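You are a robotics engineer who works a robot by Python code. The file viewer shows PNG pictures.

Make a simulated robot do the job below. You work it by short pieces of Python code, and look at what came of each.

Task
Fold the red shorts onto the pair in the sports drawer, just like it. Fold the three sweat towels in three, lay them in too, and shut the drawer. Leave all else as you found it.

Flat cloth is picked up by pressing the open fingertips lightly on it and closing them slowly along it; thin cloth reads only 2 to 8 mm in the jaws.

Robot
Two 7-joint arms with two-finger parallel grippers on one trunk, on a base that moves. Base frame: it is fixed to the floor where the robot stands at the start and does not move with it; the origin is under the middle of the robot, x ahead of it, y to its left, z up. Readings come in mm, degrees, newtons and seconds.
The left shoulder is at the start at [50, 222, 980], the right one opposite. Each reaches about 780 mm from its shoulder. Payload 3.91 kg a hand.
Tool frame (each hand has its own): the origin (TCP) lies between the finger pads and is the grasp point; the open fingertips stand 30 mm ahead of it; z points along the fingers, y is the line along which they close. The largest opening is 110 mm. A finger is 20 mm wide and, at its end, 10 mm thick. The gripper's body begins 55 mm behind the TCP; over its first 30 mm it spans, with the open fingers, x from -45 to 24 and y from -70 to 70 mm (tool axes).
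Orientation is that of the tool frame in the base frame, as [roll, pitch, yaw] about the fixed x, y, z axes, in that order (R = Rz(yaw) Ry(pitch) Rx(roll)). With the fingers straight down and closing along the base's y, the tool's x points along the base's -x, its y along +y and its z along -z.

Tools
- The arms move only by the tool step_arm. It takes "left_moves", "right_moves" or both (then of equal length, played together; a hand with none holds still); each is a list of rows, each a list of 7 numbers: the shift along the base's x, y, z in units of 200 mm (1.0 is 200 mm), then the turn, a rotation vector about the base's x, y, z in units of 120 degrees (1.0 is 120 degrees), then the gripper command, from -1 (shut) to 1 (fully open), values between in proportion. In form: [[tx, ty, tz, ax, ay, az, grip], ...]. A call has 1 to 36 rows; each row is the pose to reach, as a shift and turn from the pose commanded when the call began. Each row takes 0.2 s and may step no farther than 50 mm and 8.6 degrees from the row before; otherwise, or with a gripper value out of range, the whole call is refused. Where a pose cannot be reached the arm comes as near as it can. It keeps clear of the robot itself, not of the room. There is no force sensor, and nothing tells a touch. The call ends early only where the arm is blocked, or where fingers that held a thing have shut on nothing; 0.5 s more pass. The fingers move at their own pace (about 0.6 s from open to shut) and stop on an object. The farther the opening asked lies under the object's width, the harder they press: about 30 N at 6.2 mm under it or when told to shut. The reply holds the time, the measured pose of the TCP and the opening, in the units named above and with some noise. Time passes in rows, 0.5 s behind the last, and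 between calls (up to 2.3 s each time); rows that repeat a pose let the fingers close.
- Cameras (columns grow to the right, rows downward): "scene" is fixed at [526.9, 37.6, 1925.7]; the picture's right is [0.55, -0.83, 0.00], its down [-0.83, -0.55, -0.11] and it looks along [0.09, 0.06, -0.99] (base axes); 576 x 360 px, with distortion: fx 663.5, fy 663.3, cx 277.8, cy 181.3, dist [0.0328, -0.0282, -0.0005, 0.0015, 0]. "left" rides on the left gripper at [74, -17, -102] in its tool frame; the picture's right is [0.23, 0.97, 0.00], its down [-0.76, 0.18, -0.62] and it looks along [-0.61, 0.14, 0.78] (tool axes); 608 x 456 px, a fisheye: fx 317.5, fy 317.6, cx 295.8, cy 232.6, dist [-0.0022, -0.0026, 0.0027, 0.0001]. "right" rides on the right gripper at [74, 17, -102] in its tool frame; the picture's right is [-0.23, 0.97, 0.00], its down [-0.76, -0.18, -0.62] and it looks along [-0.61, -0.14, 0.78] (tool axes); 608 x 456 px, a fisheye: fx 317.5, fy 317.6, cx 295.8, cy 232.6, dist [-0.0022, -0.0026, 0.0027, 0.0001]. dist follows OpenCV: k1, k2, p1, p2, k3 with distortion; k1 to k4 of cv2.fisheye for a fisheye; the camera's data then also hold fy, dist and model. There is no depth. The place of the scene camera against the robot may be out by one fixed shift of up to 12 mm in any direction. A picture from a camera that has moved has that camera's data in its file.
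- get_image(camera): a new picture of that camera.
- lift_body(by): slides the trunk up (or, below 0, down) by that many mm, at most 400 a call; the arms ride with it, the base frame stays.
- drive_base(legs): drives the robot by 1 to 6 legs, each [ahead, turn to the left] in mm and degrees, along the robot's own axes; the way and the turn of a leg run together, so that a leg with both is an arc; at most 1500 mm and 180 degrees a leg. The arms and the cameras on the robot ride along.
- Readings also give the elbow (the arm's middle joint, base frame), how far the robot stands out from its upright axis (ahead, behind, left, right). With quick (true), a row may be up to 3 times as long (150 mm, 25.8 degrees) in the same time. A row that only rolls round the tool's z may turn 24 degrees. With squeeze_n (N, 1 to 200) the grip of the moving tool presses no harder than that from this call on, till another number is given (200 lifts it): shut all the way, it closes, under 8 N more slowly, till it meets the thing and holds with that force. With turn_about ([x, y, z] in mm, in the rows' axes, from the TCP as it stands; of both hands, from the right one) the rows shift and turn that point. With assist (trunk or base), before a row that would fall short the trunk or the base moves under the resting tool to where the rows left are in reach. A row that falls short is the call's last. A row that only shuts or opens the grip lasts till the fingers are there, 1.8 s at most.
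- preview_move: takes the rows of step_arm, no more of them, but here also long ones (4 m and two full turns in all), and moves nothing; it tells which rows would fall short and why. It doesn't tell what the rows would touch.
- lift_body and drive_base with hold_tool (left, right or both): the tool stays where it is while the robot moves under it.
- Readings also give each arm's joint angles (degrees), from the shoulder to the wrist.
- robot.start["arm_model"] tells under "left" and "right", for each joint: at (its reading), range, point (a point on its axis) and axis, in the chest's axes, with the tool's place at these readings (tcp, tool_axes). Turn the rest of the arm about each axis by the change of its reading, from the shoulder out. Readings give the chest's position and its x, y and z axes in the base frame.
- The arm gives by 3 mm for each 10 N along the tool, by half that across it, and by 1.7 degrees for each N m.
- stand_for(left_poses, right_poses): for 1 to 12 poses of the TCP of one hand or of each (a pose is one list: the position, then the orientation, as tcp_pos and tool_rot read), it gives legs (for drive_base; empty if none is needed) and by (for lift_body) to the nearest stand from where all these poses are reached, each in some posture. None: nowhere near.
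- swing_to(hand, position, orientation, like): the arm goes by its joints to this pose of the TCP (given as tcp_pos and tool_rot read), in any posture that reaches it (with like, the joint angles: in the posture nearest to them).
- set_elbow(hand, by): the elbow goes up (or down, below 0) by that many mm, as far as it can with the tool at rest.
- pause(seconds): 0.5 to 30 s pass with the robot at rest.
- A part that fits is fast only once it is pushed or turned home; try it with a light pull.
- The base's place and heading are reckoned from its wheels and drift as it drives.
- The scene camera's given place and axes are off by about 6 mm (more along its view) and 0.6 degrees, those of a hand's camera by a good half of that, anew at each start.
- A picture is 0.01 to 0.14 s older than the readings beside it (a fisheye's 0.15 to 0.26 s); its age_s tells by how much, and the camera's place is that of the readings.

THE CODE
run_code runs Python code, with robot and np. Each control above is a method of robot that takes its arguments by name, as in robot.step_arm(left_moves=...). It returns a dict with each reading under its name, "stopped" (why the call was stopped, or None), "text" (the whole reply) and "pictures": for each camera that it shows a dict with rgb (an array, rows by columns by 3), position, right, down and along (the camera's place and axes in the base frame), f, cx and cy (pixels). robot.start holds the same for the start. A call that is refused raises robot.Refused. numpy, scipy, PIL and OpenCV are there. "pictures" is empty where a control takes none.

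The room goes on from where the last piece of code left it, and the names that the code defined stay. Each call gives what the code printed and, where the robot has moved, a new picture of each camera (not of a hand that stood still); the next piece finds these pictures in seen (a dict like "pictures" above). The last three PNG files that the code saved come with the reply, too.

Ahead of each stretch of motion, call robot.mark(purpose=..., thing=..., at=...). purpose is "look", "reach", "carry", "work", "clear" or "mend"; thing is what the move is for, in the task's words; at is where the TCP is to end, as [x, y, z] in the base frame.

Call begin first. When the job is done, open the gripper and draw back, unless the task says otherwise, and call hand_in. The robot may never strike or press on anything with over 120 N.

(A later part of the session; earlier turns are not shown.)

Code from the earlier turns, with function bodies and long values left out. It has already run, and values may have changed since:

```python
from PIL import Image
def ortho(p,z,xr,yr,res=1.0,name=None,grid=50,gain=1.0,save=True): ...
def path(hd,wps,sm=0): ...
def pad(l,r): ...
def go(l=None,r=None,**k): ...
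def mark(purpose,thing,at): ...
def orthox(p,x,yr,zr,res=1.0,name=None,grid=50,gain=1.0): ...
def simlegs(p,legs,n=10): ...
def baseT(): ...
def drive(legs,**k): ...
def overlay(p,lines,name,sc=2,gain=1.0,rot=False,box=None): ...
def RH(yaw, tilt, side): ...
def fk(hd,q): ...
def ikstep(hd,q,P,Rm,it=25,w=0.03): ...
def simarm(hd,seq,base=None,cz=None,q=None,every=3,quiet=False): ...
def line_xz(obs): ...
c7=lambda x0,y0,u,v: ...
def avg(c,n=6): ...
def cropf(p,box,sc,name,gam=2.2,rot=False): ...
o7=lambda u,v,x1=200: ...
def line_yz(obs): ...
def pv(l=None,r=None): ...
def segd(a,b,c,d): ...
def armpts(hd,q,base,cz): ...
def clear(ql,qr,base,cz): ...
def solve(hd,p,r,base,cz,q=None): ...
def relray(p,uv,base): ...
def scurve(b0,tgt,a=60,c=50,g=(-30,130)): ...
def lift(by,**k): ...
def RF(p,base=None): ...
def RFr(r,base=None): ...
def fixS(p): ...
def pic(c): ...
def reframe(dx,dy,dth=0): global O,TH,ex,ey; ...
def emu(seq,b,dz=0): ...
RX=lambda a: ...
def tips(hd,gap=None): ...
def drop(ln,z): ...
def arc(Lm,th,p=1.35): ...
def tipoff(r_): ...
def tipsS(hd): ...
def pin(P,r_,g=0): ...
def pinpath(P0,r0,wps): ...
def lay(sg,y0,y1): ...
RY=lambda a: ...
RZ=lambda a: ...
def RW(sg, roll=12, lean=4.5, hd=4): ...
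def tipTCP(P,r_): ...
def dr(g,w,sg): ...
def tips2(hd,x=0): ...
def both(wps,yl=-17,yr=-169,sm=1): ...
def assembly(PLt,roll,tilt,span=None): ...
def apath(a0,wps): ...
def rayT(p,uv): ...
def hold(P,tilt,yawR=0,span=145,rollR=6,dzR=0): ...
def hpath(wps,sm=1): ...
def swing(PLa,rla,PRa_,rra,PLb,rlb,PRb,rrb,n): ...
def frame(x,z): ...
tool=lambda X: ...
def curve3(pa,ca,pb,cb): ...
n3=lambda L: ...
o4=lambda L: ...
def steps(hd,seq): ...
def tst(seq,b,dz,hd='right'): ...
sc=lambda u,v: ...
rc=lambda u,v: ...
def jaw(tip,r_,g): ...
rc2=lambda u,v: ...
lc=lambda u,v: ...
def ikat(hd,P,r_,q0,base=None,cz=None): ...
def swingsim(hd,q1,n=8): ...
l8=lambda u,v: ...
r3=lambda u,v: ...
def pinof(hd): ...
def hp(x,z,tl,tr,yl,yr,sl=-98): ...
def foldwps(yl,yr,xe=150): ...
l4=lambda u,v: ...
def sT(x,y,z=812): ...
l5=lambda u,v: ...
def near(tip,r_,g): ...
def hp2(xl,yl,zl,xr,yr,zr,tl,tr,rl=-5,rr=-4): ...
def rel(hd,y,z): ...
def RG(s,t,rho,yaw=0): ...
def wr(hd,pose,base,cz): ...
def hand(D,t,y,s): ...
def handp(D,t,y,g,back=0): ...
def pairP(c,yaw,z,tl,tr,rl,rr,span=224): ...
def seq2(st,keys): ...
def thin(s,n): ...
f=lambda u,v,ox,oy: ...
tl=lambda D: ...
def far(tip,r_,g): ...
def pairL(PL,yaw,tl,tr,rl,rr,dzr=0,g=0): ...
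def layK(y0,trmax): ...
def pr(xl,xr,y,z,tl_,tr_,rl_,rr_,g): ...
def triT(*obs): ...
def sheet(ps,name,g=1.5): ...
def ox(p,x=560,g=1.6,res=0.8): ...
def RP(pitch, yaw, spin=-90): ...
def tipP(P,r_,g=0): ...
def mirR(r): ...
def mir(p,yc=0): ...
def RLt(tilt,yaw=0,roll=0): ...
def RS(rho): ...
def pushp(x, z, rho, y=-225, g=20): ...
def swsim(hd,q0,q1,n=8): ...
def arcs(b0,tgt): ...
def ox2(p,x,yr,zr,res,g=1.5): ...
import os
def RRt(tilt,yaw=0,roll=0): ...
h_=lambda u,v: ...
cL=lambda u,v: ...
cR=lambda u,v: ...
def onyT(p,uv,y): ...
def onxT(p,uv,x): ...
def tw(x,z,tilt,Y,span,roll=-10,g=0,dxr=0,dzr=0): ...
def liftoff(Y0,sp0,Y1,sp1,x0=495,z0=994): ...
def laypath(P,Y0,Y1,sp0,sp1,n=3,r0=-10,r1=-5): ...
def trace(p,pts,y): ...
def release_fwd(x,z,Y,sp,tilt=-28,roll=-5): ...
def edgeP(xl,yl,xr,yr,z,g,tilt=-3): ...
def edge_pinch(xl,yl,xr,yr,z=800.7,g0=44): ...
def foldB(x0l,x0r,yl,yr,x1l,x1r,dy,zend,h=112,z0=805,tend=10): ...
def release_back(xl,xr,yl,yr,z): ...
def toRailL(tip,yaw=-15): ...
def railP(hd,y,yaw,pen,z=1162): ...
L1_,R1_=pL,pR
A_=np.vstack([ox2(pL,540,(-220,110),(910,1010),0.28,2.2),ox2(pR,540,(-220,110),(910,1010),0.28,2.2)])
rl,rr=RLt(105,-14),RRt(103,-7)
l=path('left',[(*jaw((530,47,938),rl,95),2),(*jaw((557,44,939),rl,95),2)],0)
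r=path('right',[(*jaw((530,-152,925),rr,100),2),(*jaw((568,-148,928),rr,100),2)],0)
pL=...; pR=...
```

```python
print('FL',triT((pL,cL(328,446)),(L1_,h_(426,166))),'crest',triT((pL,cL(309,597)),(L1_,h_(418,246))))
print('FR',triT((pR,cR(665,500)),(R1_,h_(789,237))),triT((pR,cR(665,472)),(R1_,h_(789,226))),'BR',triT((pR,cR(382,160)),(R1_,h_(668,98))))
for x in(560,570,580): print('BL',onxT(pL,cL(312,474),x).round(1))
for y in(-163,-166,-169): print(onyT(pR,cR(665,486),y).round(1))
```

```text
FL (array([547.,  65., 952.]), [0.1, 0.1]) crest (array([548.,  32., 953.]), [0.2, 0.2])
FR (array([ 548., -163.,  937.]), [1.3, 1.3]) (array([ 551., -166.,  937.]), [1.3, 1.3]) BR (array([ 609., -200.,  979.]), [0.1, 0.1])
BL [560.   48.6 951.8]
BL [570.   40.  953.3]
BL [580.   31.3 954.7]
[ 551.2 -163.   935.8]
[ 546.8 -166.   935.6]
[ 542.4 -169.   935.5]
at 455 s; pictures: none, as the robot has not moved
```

```python
def scoop(x,y,zc,r_,g0):
    return [jaw((x+dx,y,zc+dz),r_,g) for dx,dz,g in [(0,-6,g0),(0,1,g0),(-6,4,g0),(-16,8,g0-10),(-29,14,72),(-42,23,58),(-52,32,46)]]
l=scoop(561,46,957,rl,95); r=scoop(571,-148,941.5,rr,100)
print(steps('left',l),steps('right',r),pv(l,r))
mark('reach','green sweat towel',l[-1][0])
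if 'every row' in pv(l,r):
    o=go(l,r)
    pL=avg('left',4); pR=avg('right',4)
    cropf(pL,(120,20,460,320),3,'a.png',2.2); cropf(pR,(160,20,500,320),3,'b.png',2.2)
```

```text
(np.float64(12.8), np.float64(0.0)) (np.float64(11.6), np.float64(0.0)) every row is in reach
t 456.6 stopped None
  left T [ 474.1   55.6 1004.8] cmd [ 475.1   54.5 1003.5] gap 45.7 q [88.2, 17.4, -118.9, 63.7, -38.2, -51.7, 54.3] elb [  99.  268. 1082.]
  right T [ 484.7 -153.   989.4] cmd [ 484.9 -152.2  989.2] gap 45.7 q [70.8, 20.6, -85.7, 59.2, -51.2, -39.1, 36.4] elb [  68. -334. 1009.]
  base T [-245.  -16.] -1.2 chest z 1101.2 out [770.0, 290.0, 370.0, 370.0]
at 459 s; pictures: scene, right, left, a.png, b.png
```

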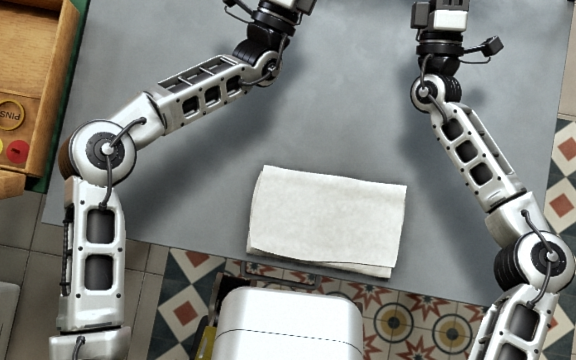

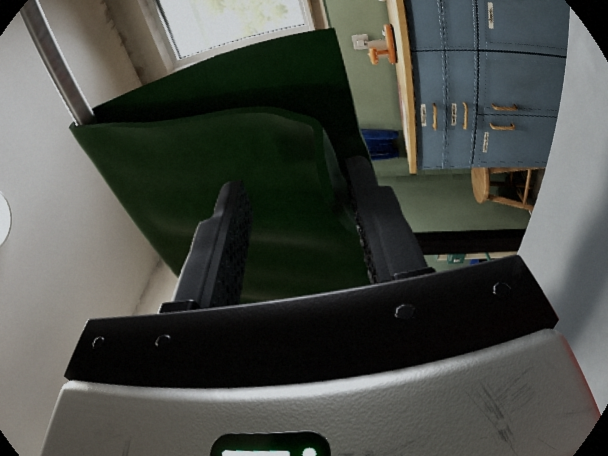

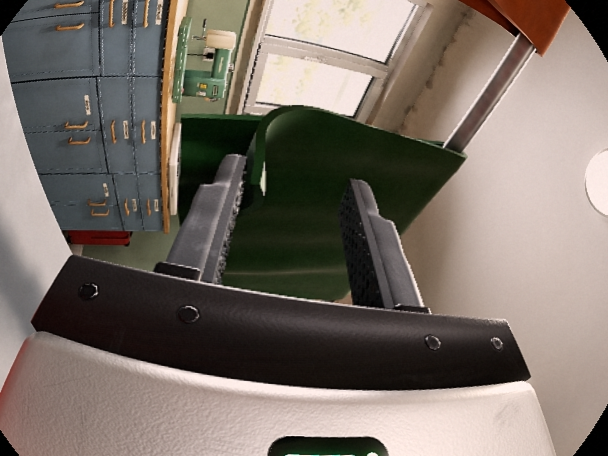

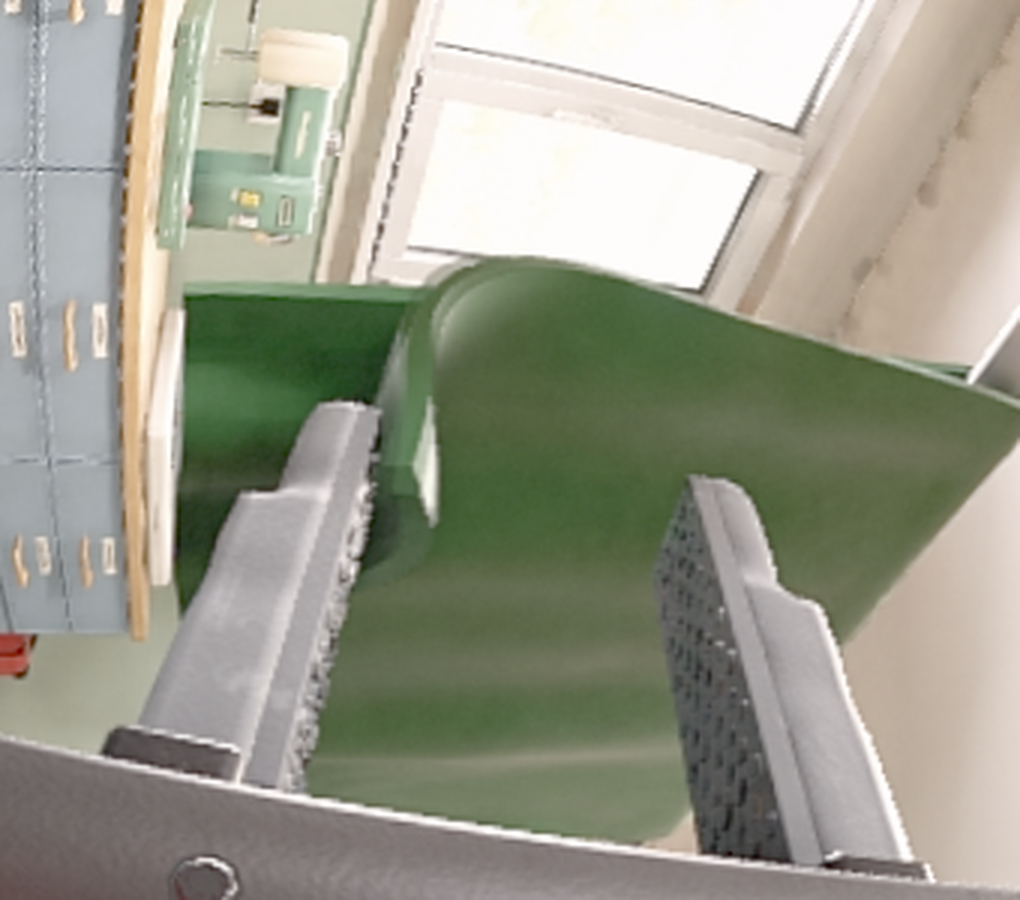

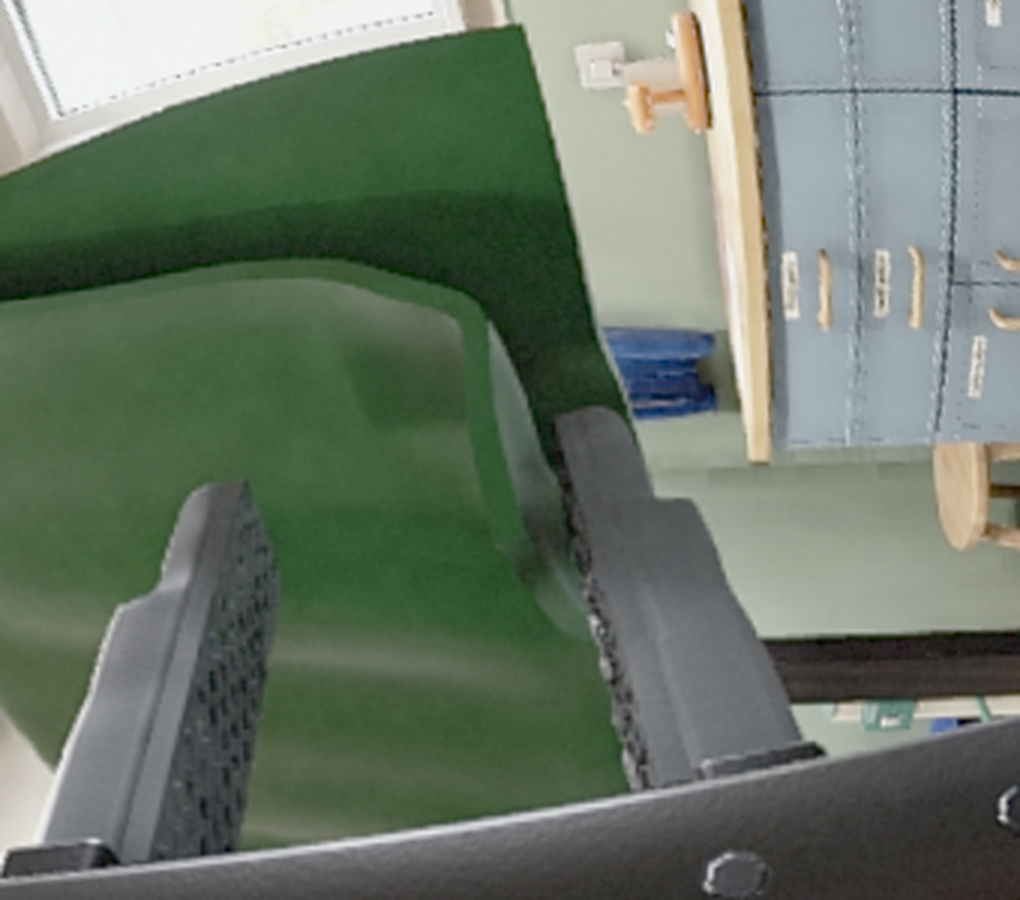

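```python
l=[jaw((509-dx,46,989+dz),rl,g) for dx,dz,g in [(2,1,32),(4,2,18),(6,3,7),(7,4,0),(7,4,0)]]
r=[jaw((519-dx,-148,973.5+dz),rr,g) for dx,dz,g in [(2,1,32),(4,2,18),(6,3,7),(7,4,0),(7,4,0)]]
mark('reach','green sweat towel',l[-1][0])
o=go(l,r)
pL=avg('left',4); pR=avg('right',4)
cropf(pL,(120,20,460,320),3,'a.png',2.2); cropf(pR,(160,20,500,320),3,'b.png',2.2)
```

```text
t 460.0 stopped None
  left T [473.5  53.7 986.1] cmd [473.9  53.  985.2] gap 2.9 q [85.7, 16.3, -118.9, 61.3, -40.3, -52.4, 55.8] elb [  99.  263. 1070.]
  right T [ 482.7 -152.2  971.3] cmd [ 483.  -151.6  970.8] gap 2.9 q [69.0, 19.7, -85.9, 57.4, -54.5, -39.9, 39.2] elb [  65. -330. 1000.]
  base T [-245.  -16.] -1.2 chest z 1101.2 out [760.0, 290.0, 360.0, 370.0]
at 460 s; pictures: scene, right, left, a.png, b.png
```

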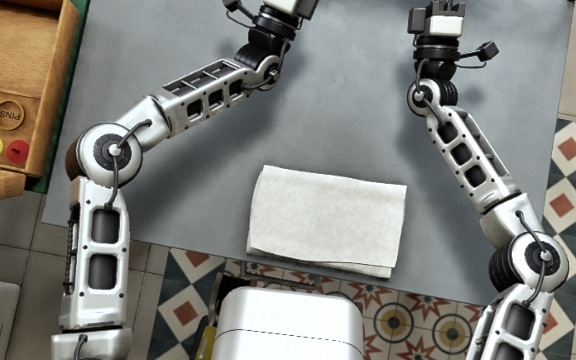

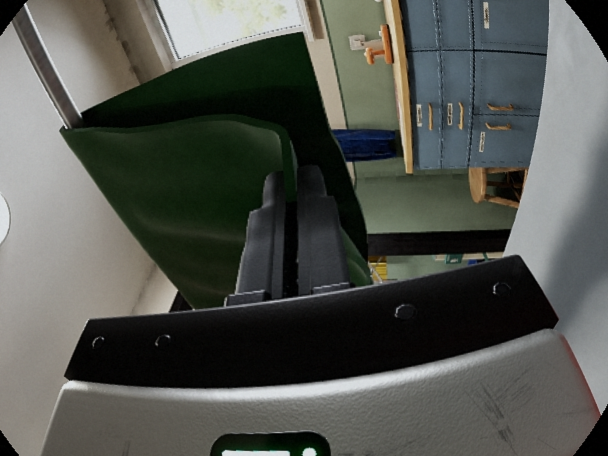

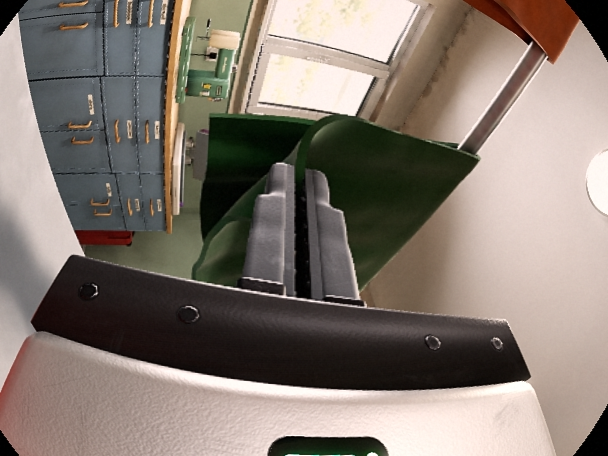

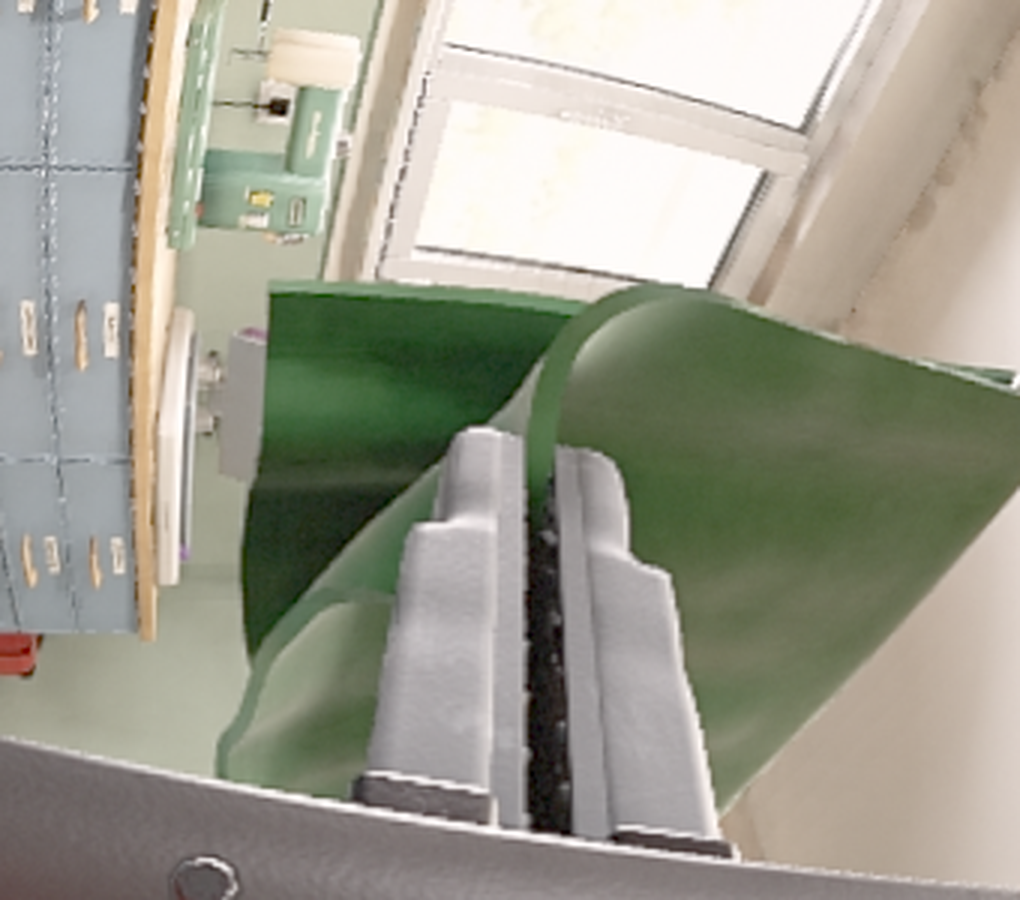

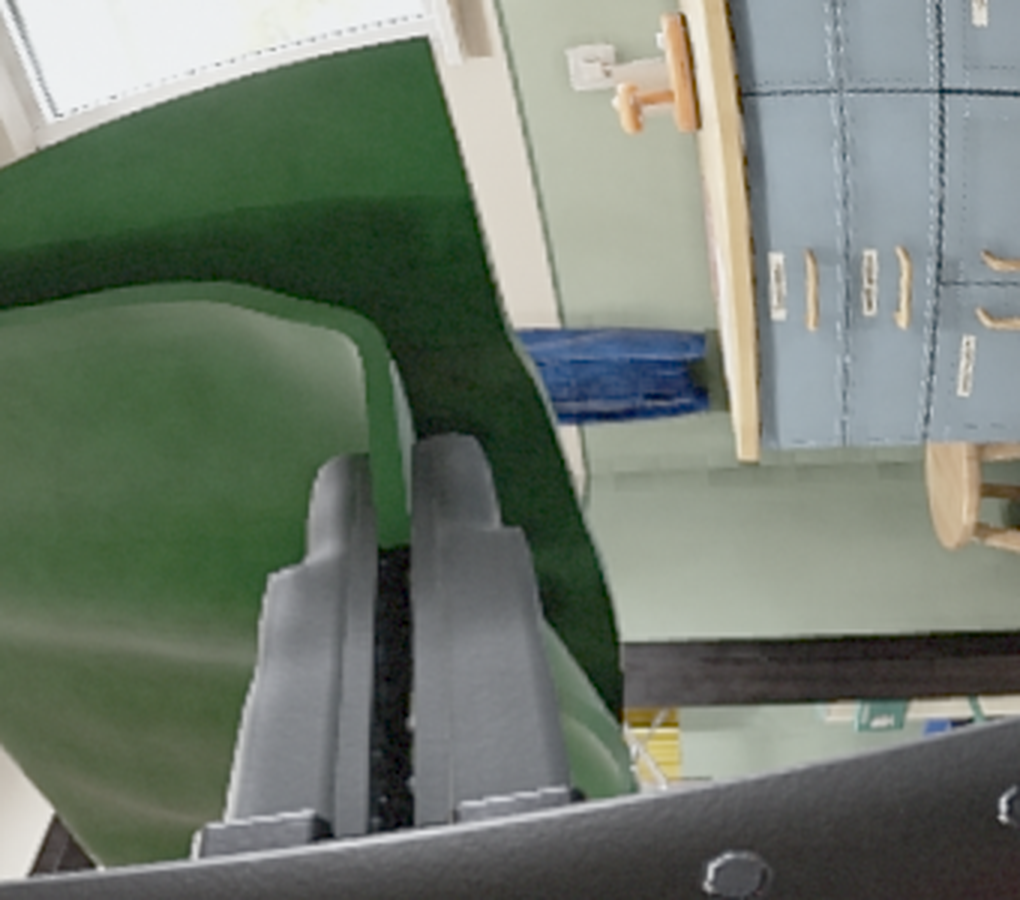

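```python
PLp,PRp=pinof('left')[0],pinof('right')[0]; print(PLp,PRp)
l,r=liftoff((PLp[1]+PRp[1])/2-2,197,-56,210,x0=502,z0=988)
print(steps('left',l),steps('right',r),pv(l,r)); q,w,E=simarm('left',l,quiet=True); print(E[:,1].max())
if 'every row' in pv(l,r) and steps('right',r)[0]<50 and steps('left',l)[0]<50:
    mark('carry','green sweat towel',l[-1][0])
    o=go(l,r)
    pL=avg('left',1); pR=avg('right',1)
    cropf(pL,(0,0,608,456),2,'a.png',1.8); cropf(pR,(0,0,608,456),2,'b.png',1.8)
```

```text
[498.2510652   46.93471443 991.96472382] [ 508.13157097 -148.47498336  976.60019578]
(np.float64(57.4), np.float64(7.0)) (np.float64(57.4), np.float64(7.0)) every row is in reach
357.8186334150907
at 460 s; pictures: scene
```

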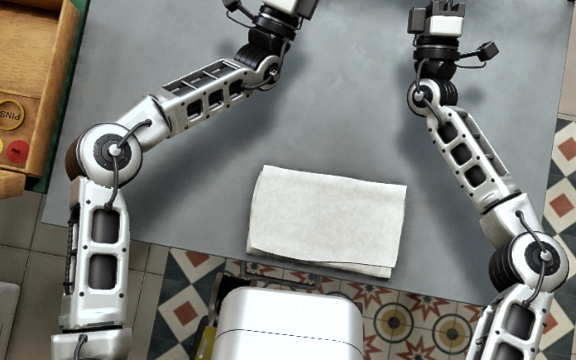

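```python
l,r=liftoff((PLp[1]+PRp[1])/2-2,199,-56,210,x0=488,z0=1000)
a,b_=tw(488,995,104,-51,197); l=[a]+l; r=[b_]+r
print(steps('left',l),steps('right',r),pv(l,r))
if 'every row' in pv(l,r) and steps('right',r)[0]<50 and steps('left',l)[0]<50:
    mark('carry','green sweat towel',l[-1][0])
    o=go(l,r)
    pL=avg('left',1); pR=avg('right',1)
    cropf(pL,(0,0,608,456),2,'a.png',1.8); cropf(pR,(0,0,608,456),2,'b.png',1.8)
```

```text
(np.float64(48.3), np.float64(7.0)) (np.float64(48.3), np.float64(7.0)) every row is in reach
t 465.4 stopped None
  left T [ 307.    53.9 1287.3] cmd [ 307.8   53.5 1286.8] gap 2.9 q [141.3, 27.4, -107.0, 87.1, 87.5, -60.8, -29.1] elb [ -13.  318. 1311.]
  right T [ 307.9 -165.8 1286.6] cmd [ 307.8 -165.5 1286.8] gap 2.9 q [125.2, 36.8, -84.8, 88.7, 77.5, -71.2, -39.9] elb [-1.000e+00 -4.090e+02  1.247e+03]
  base T [-245.  -16.] -1.2 chest z 1101.3 out [590.0, 290.0, 410.0, 450.0]
at 467 s; pictures: scene, right, left, a.png, b.png
```

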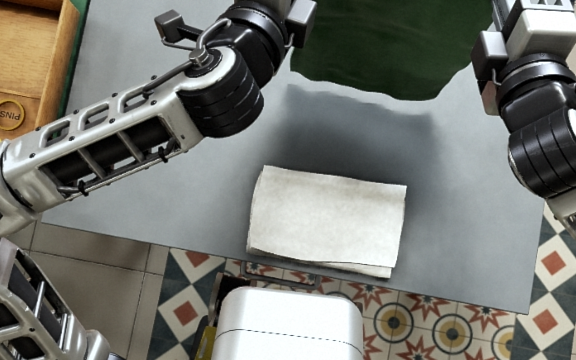

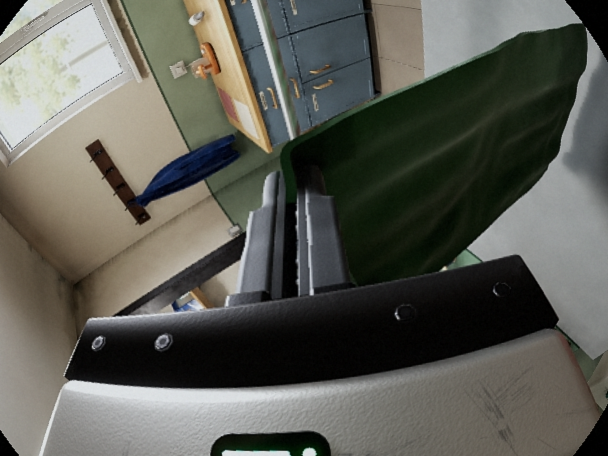

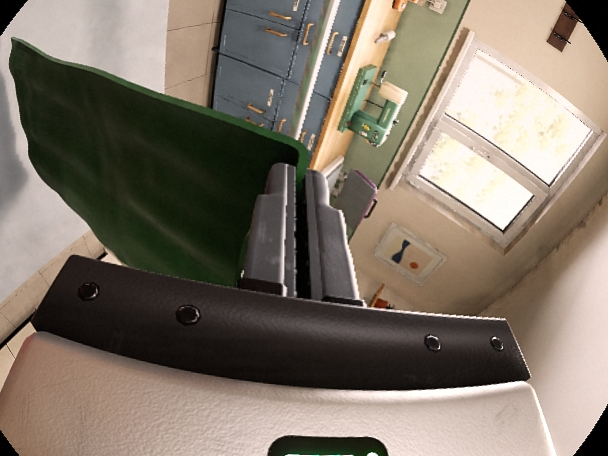

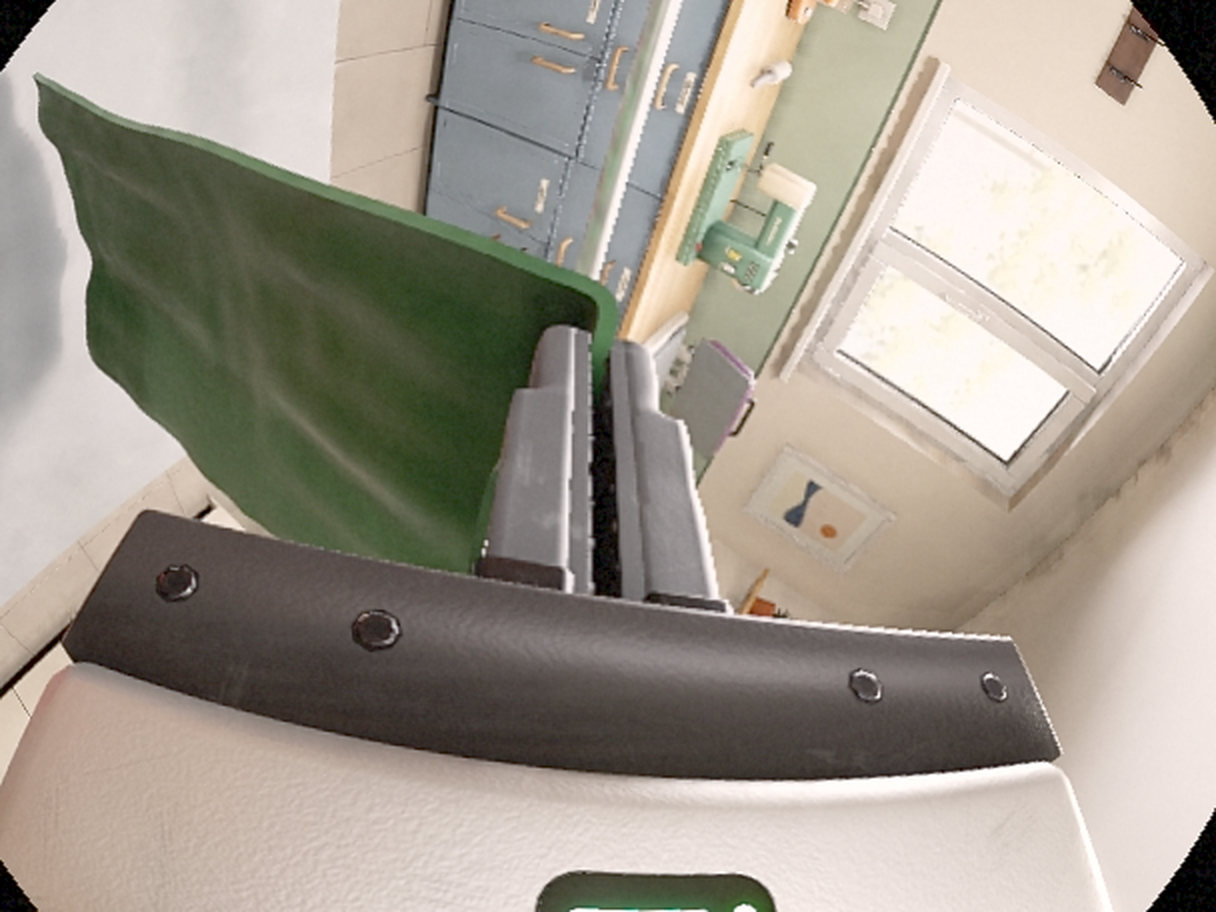

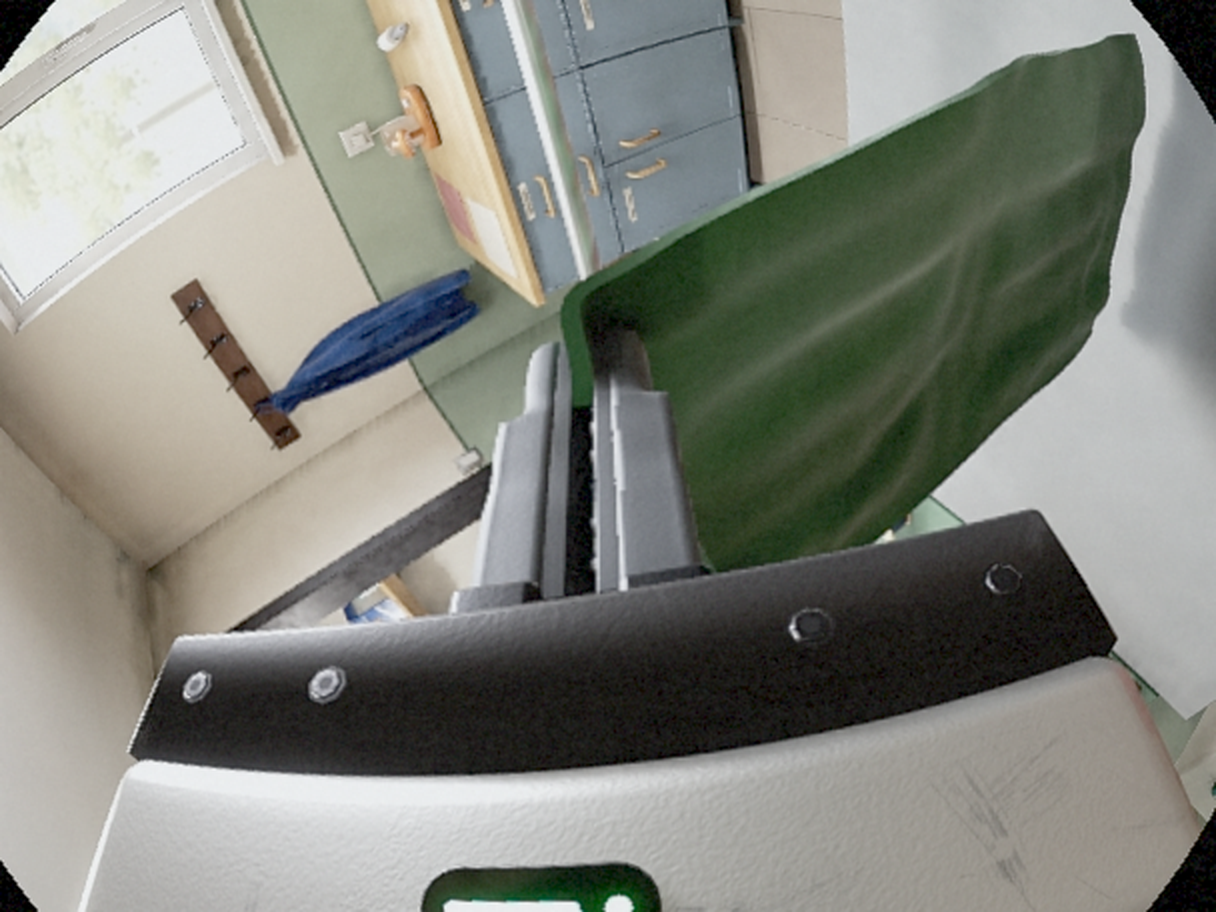

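```python
pS=avg('scene',5)
ortho(pS,845,(0,420),(-300,200),0.5,'c.png',gain=1.6)
pL=avg('left',2); pR=avg('right',2)
cropf(pL,(230,120,370,240),6,'a.png',2.4); cropf(pR,(230,120,370,240),6,'b.png',2.4)
```

```text
at 471 s; pictures: c.png, a.png, b.png
```

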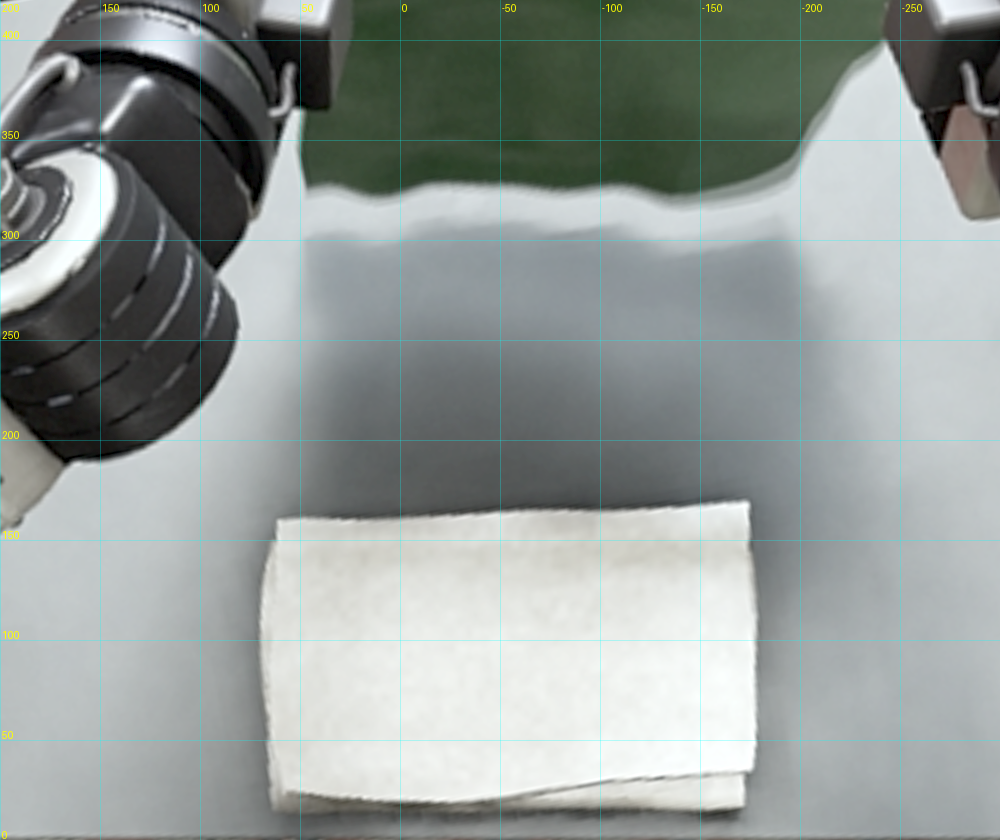

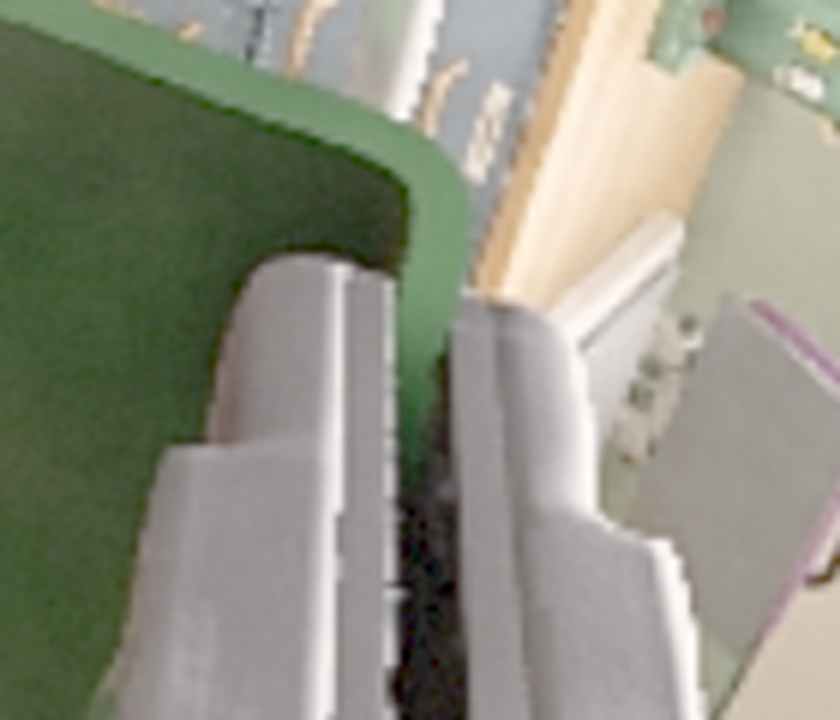

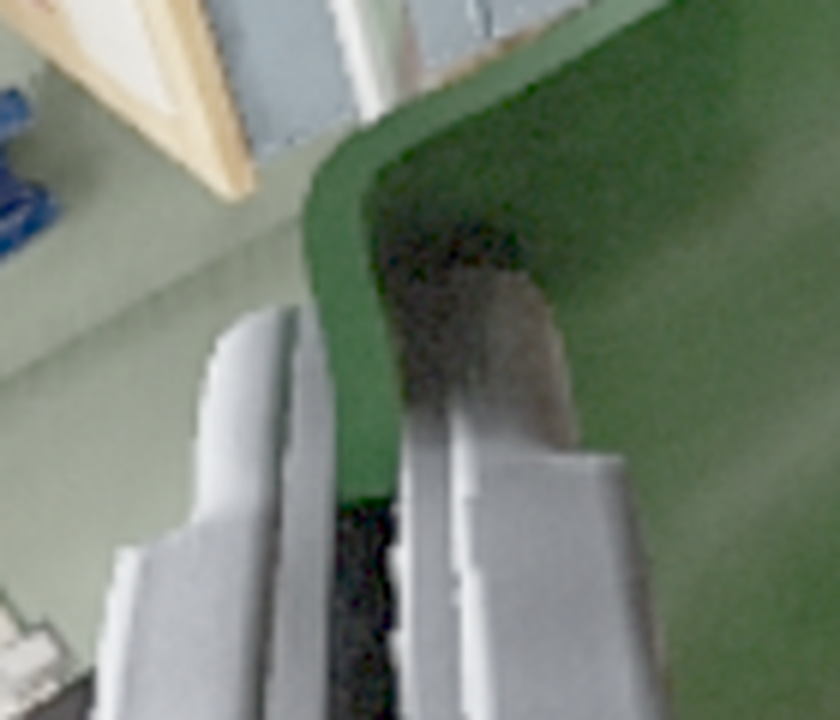

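```python
def laypath2(P,Y0,Y1,sp0,sp1,dz0,dz1,dx1=0,n=3,r0=-10,r1=-5):
    K=[tw(x,z,t,np.interp(i,[-1,n-1],[Y0,Y1]),np.interp(i,[-1,n-1],[sp0,sp1]),np.interp(i,[-1,8],[r0,r1]),0,np.interp(i,[-1,n-1],[0,dx1]),np.interp(i,[-1,n-1],[dz0,dz1])) for i,(x,z,t) in enumerate(P)]
    return [k[0] for k in K],[k[1] for k in K]
P1=[(330,1274,60),(329,1272,59),(327,1268,58),(324,1260,55),(312,1247,52),(289,1233,48),(260,1220,44),(233,1205,39),(210,1185,34),(187,1159,28),(158,1127,22),(129,1095,16),(99,1063,10),(72,1033,4),(52,1010,0),(45,1001,-2)]
l,r=laypath2(P1,-56,-53,210,212,0,-9)
print(steps('left',l),steps('right',r),pv(l,r)); q,w,E=simarm('left',l,quiet=True); print(E[:,1].max())
mark('work','green sweat towel',l[-1][0])
o=go(l,r)
pL=avg('left',2); pR=avg('right',2); pS=avg('scene',4)
ortho(pS,806,(-50,420),(-300,200),0.5,'c.png',gain=1.3)
cropf(pL,(0,0,608,456),2,'a.png',1.5); cropf(pR,(0,0,608,456),2,'b.png',1.5)
```

```text
(np.float64(41.6), np.float64(6.0)) (np.float64(41.6), np.float64(6.0)) every row is in reach
360.0536402847448
t 475.0 stopped None
  left T [  44.9   56.5 1027.8] cmd [  45.9   55.3 1026.9] gap 2.9 q [132.3, 35.2, -107.7, 126.8, 125.3, -72.7, -6.7] elb [   5.  354. 1268.]
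  right T [  45.7 -161.6 1017.6] cmd [  45.9 -161.3 1017.9] gap 2.9 q [113.7, 49.2, -91.2, 130.3, 115.8, -88.1, -9.5] elb [ -13. -459. 1185.]
  base T [-245.  -16.] -1.2 chest z 1101.3 out [360.0, 290.0, 440.0, 490.0]
at 475 s; pictures: scene, right, left, c.png, a.png, b.png
```

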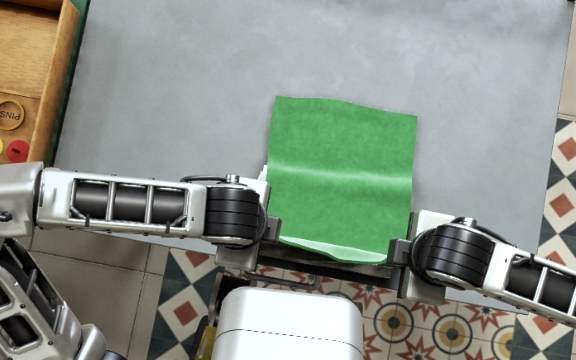

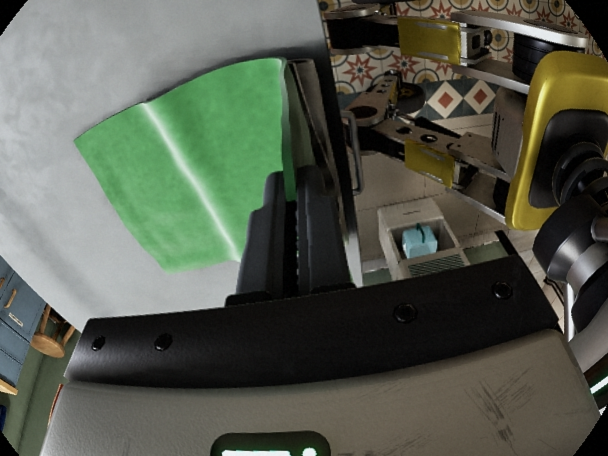

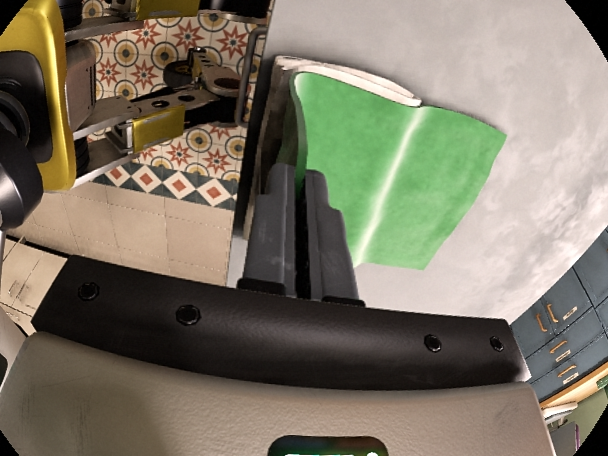

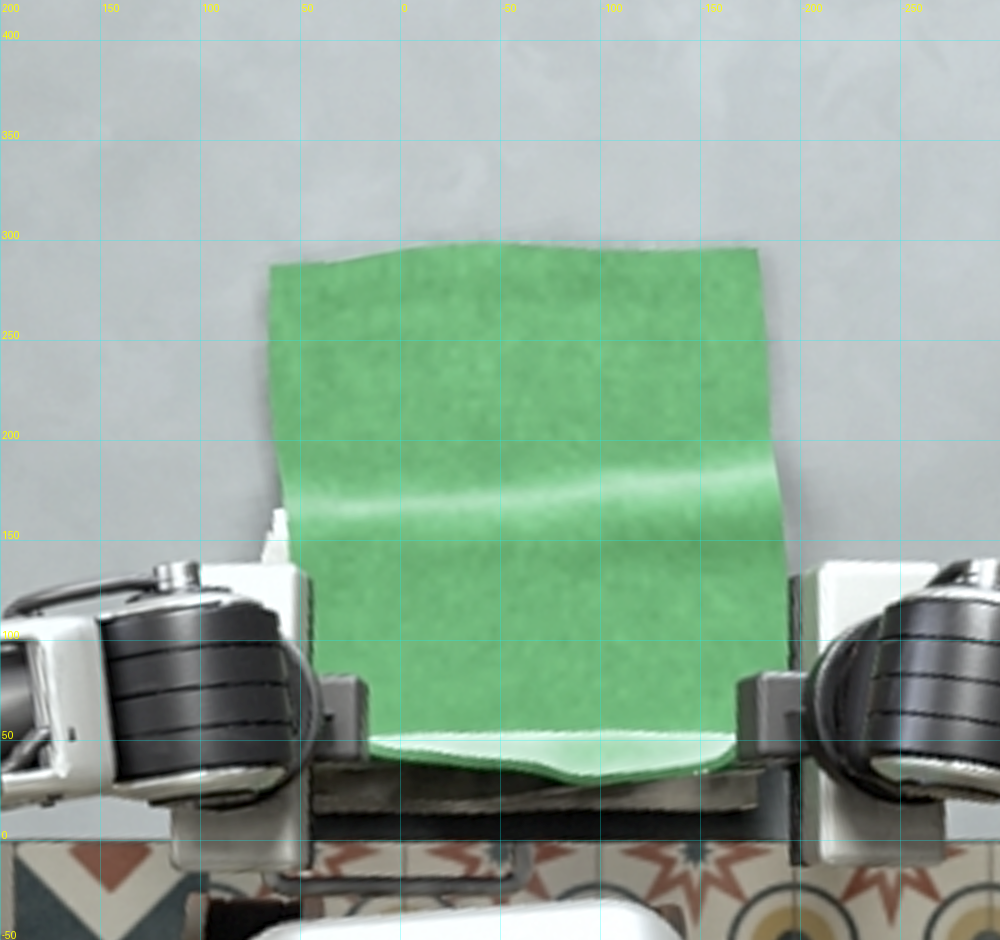

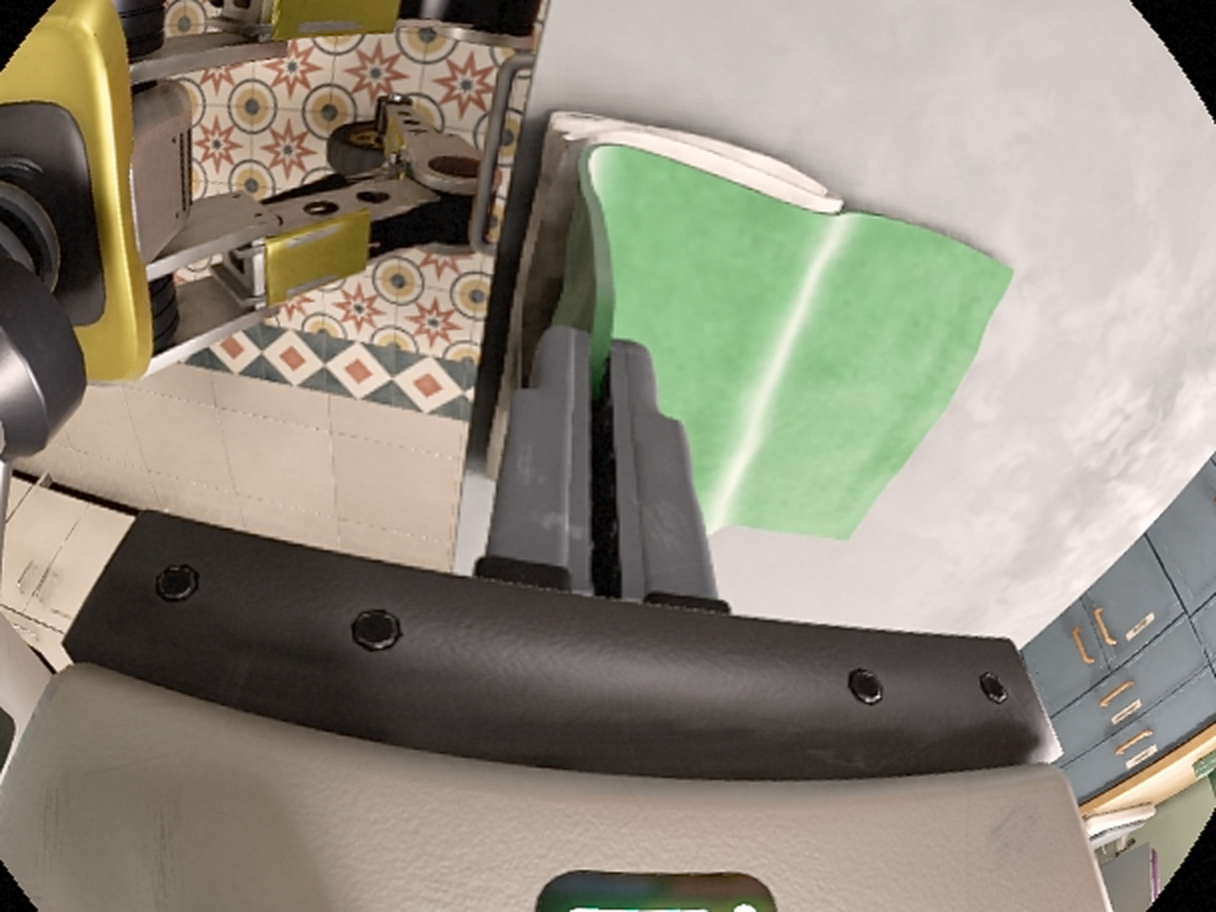

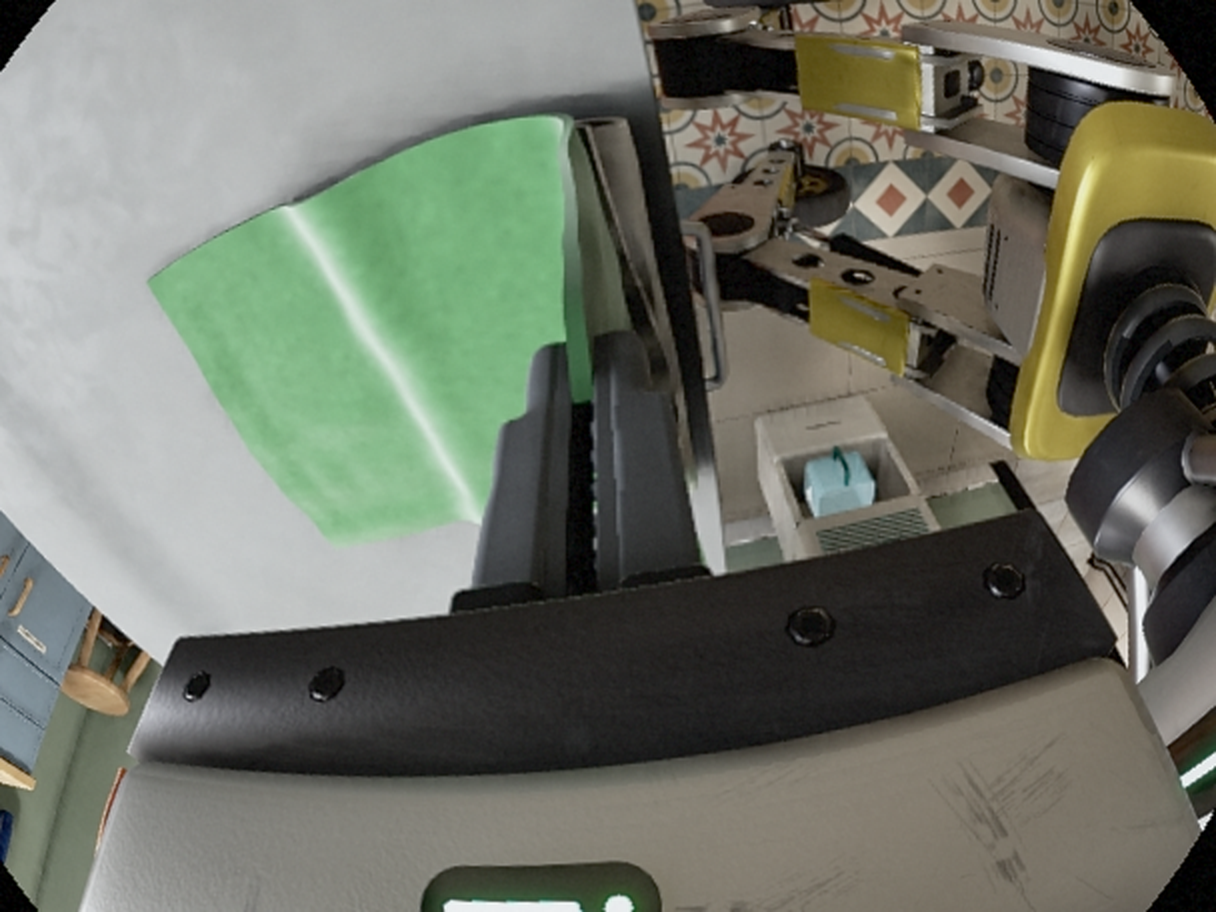

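```python
P2=[(31,986,-4),(17,968,-7),(16,948,-11),(36,926,-15),(66,900,-19),(95,871,-23),(118,850,-26),(130,840,-28)]
K=[tw(x,z,t,np.interp(i,[-1,4],[-53,-62]),213,-5,0,np.interp(i,[2,7],[0,-4]),np.interp(i,[2,7],[-9,0])) for i,(x,z,t) in enumerate(P2)]
l=[k[0] for k in K]; r=[k[1] for k in K]
print(steps('left',l),steps('right',r),pv(l,r))
mark('work','green sweat towel',l[-1][0])
o=go(l,r)
pL=avg('left',2); pR=avg('right',2); pS=avg('scene',4)
ortho(pS,826,(-50,350),(-280,170),0.45,'c.png',gain=1.0)
cropf(pL,(0,0,608,456),2,'a.png',1.3); cropf(pR,(0,0,608,456),2,'b.png',1.3)
```

```text
(np.float64(42.7), np.float64(4.0)) (np.float64(40.9), np.float64(4.0)) every row is in reach
t 477.5 stopped None
  left T [141.4  47.4 864.2] cmd [142.2  46.8 862.9] gap 2.9 q [99.7, 22.2, -117.5, 87.8, 128.7, -77.4, -35.1] elb [  90.  292. 1140.]
  right T [ 138.6 -170.5  862.8] cmd [ 138.2 -170.8  862.9] gap 2.9 q [90.4, 35.3, -104.2, 91.2, 115.8, -89.0, -37.6] elb [  50. -404. 1099.]
  base T [-245.  -16.] -1.2 chest z 1101.7 out [540.0, 290.0, 390.0, 450.0]
at 477 s; pictures: scene, right, left, c.png, a.png, b.png
```

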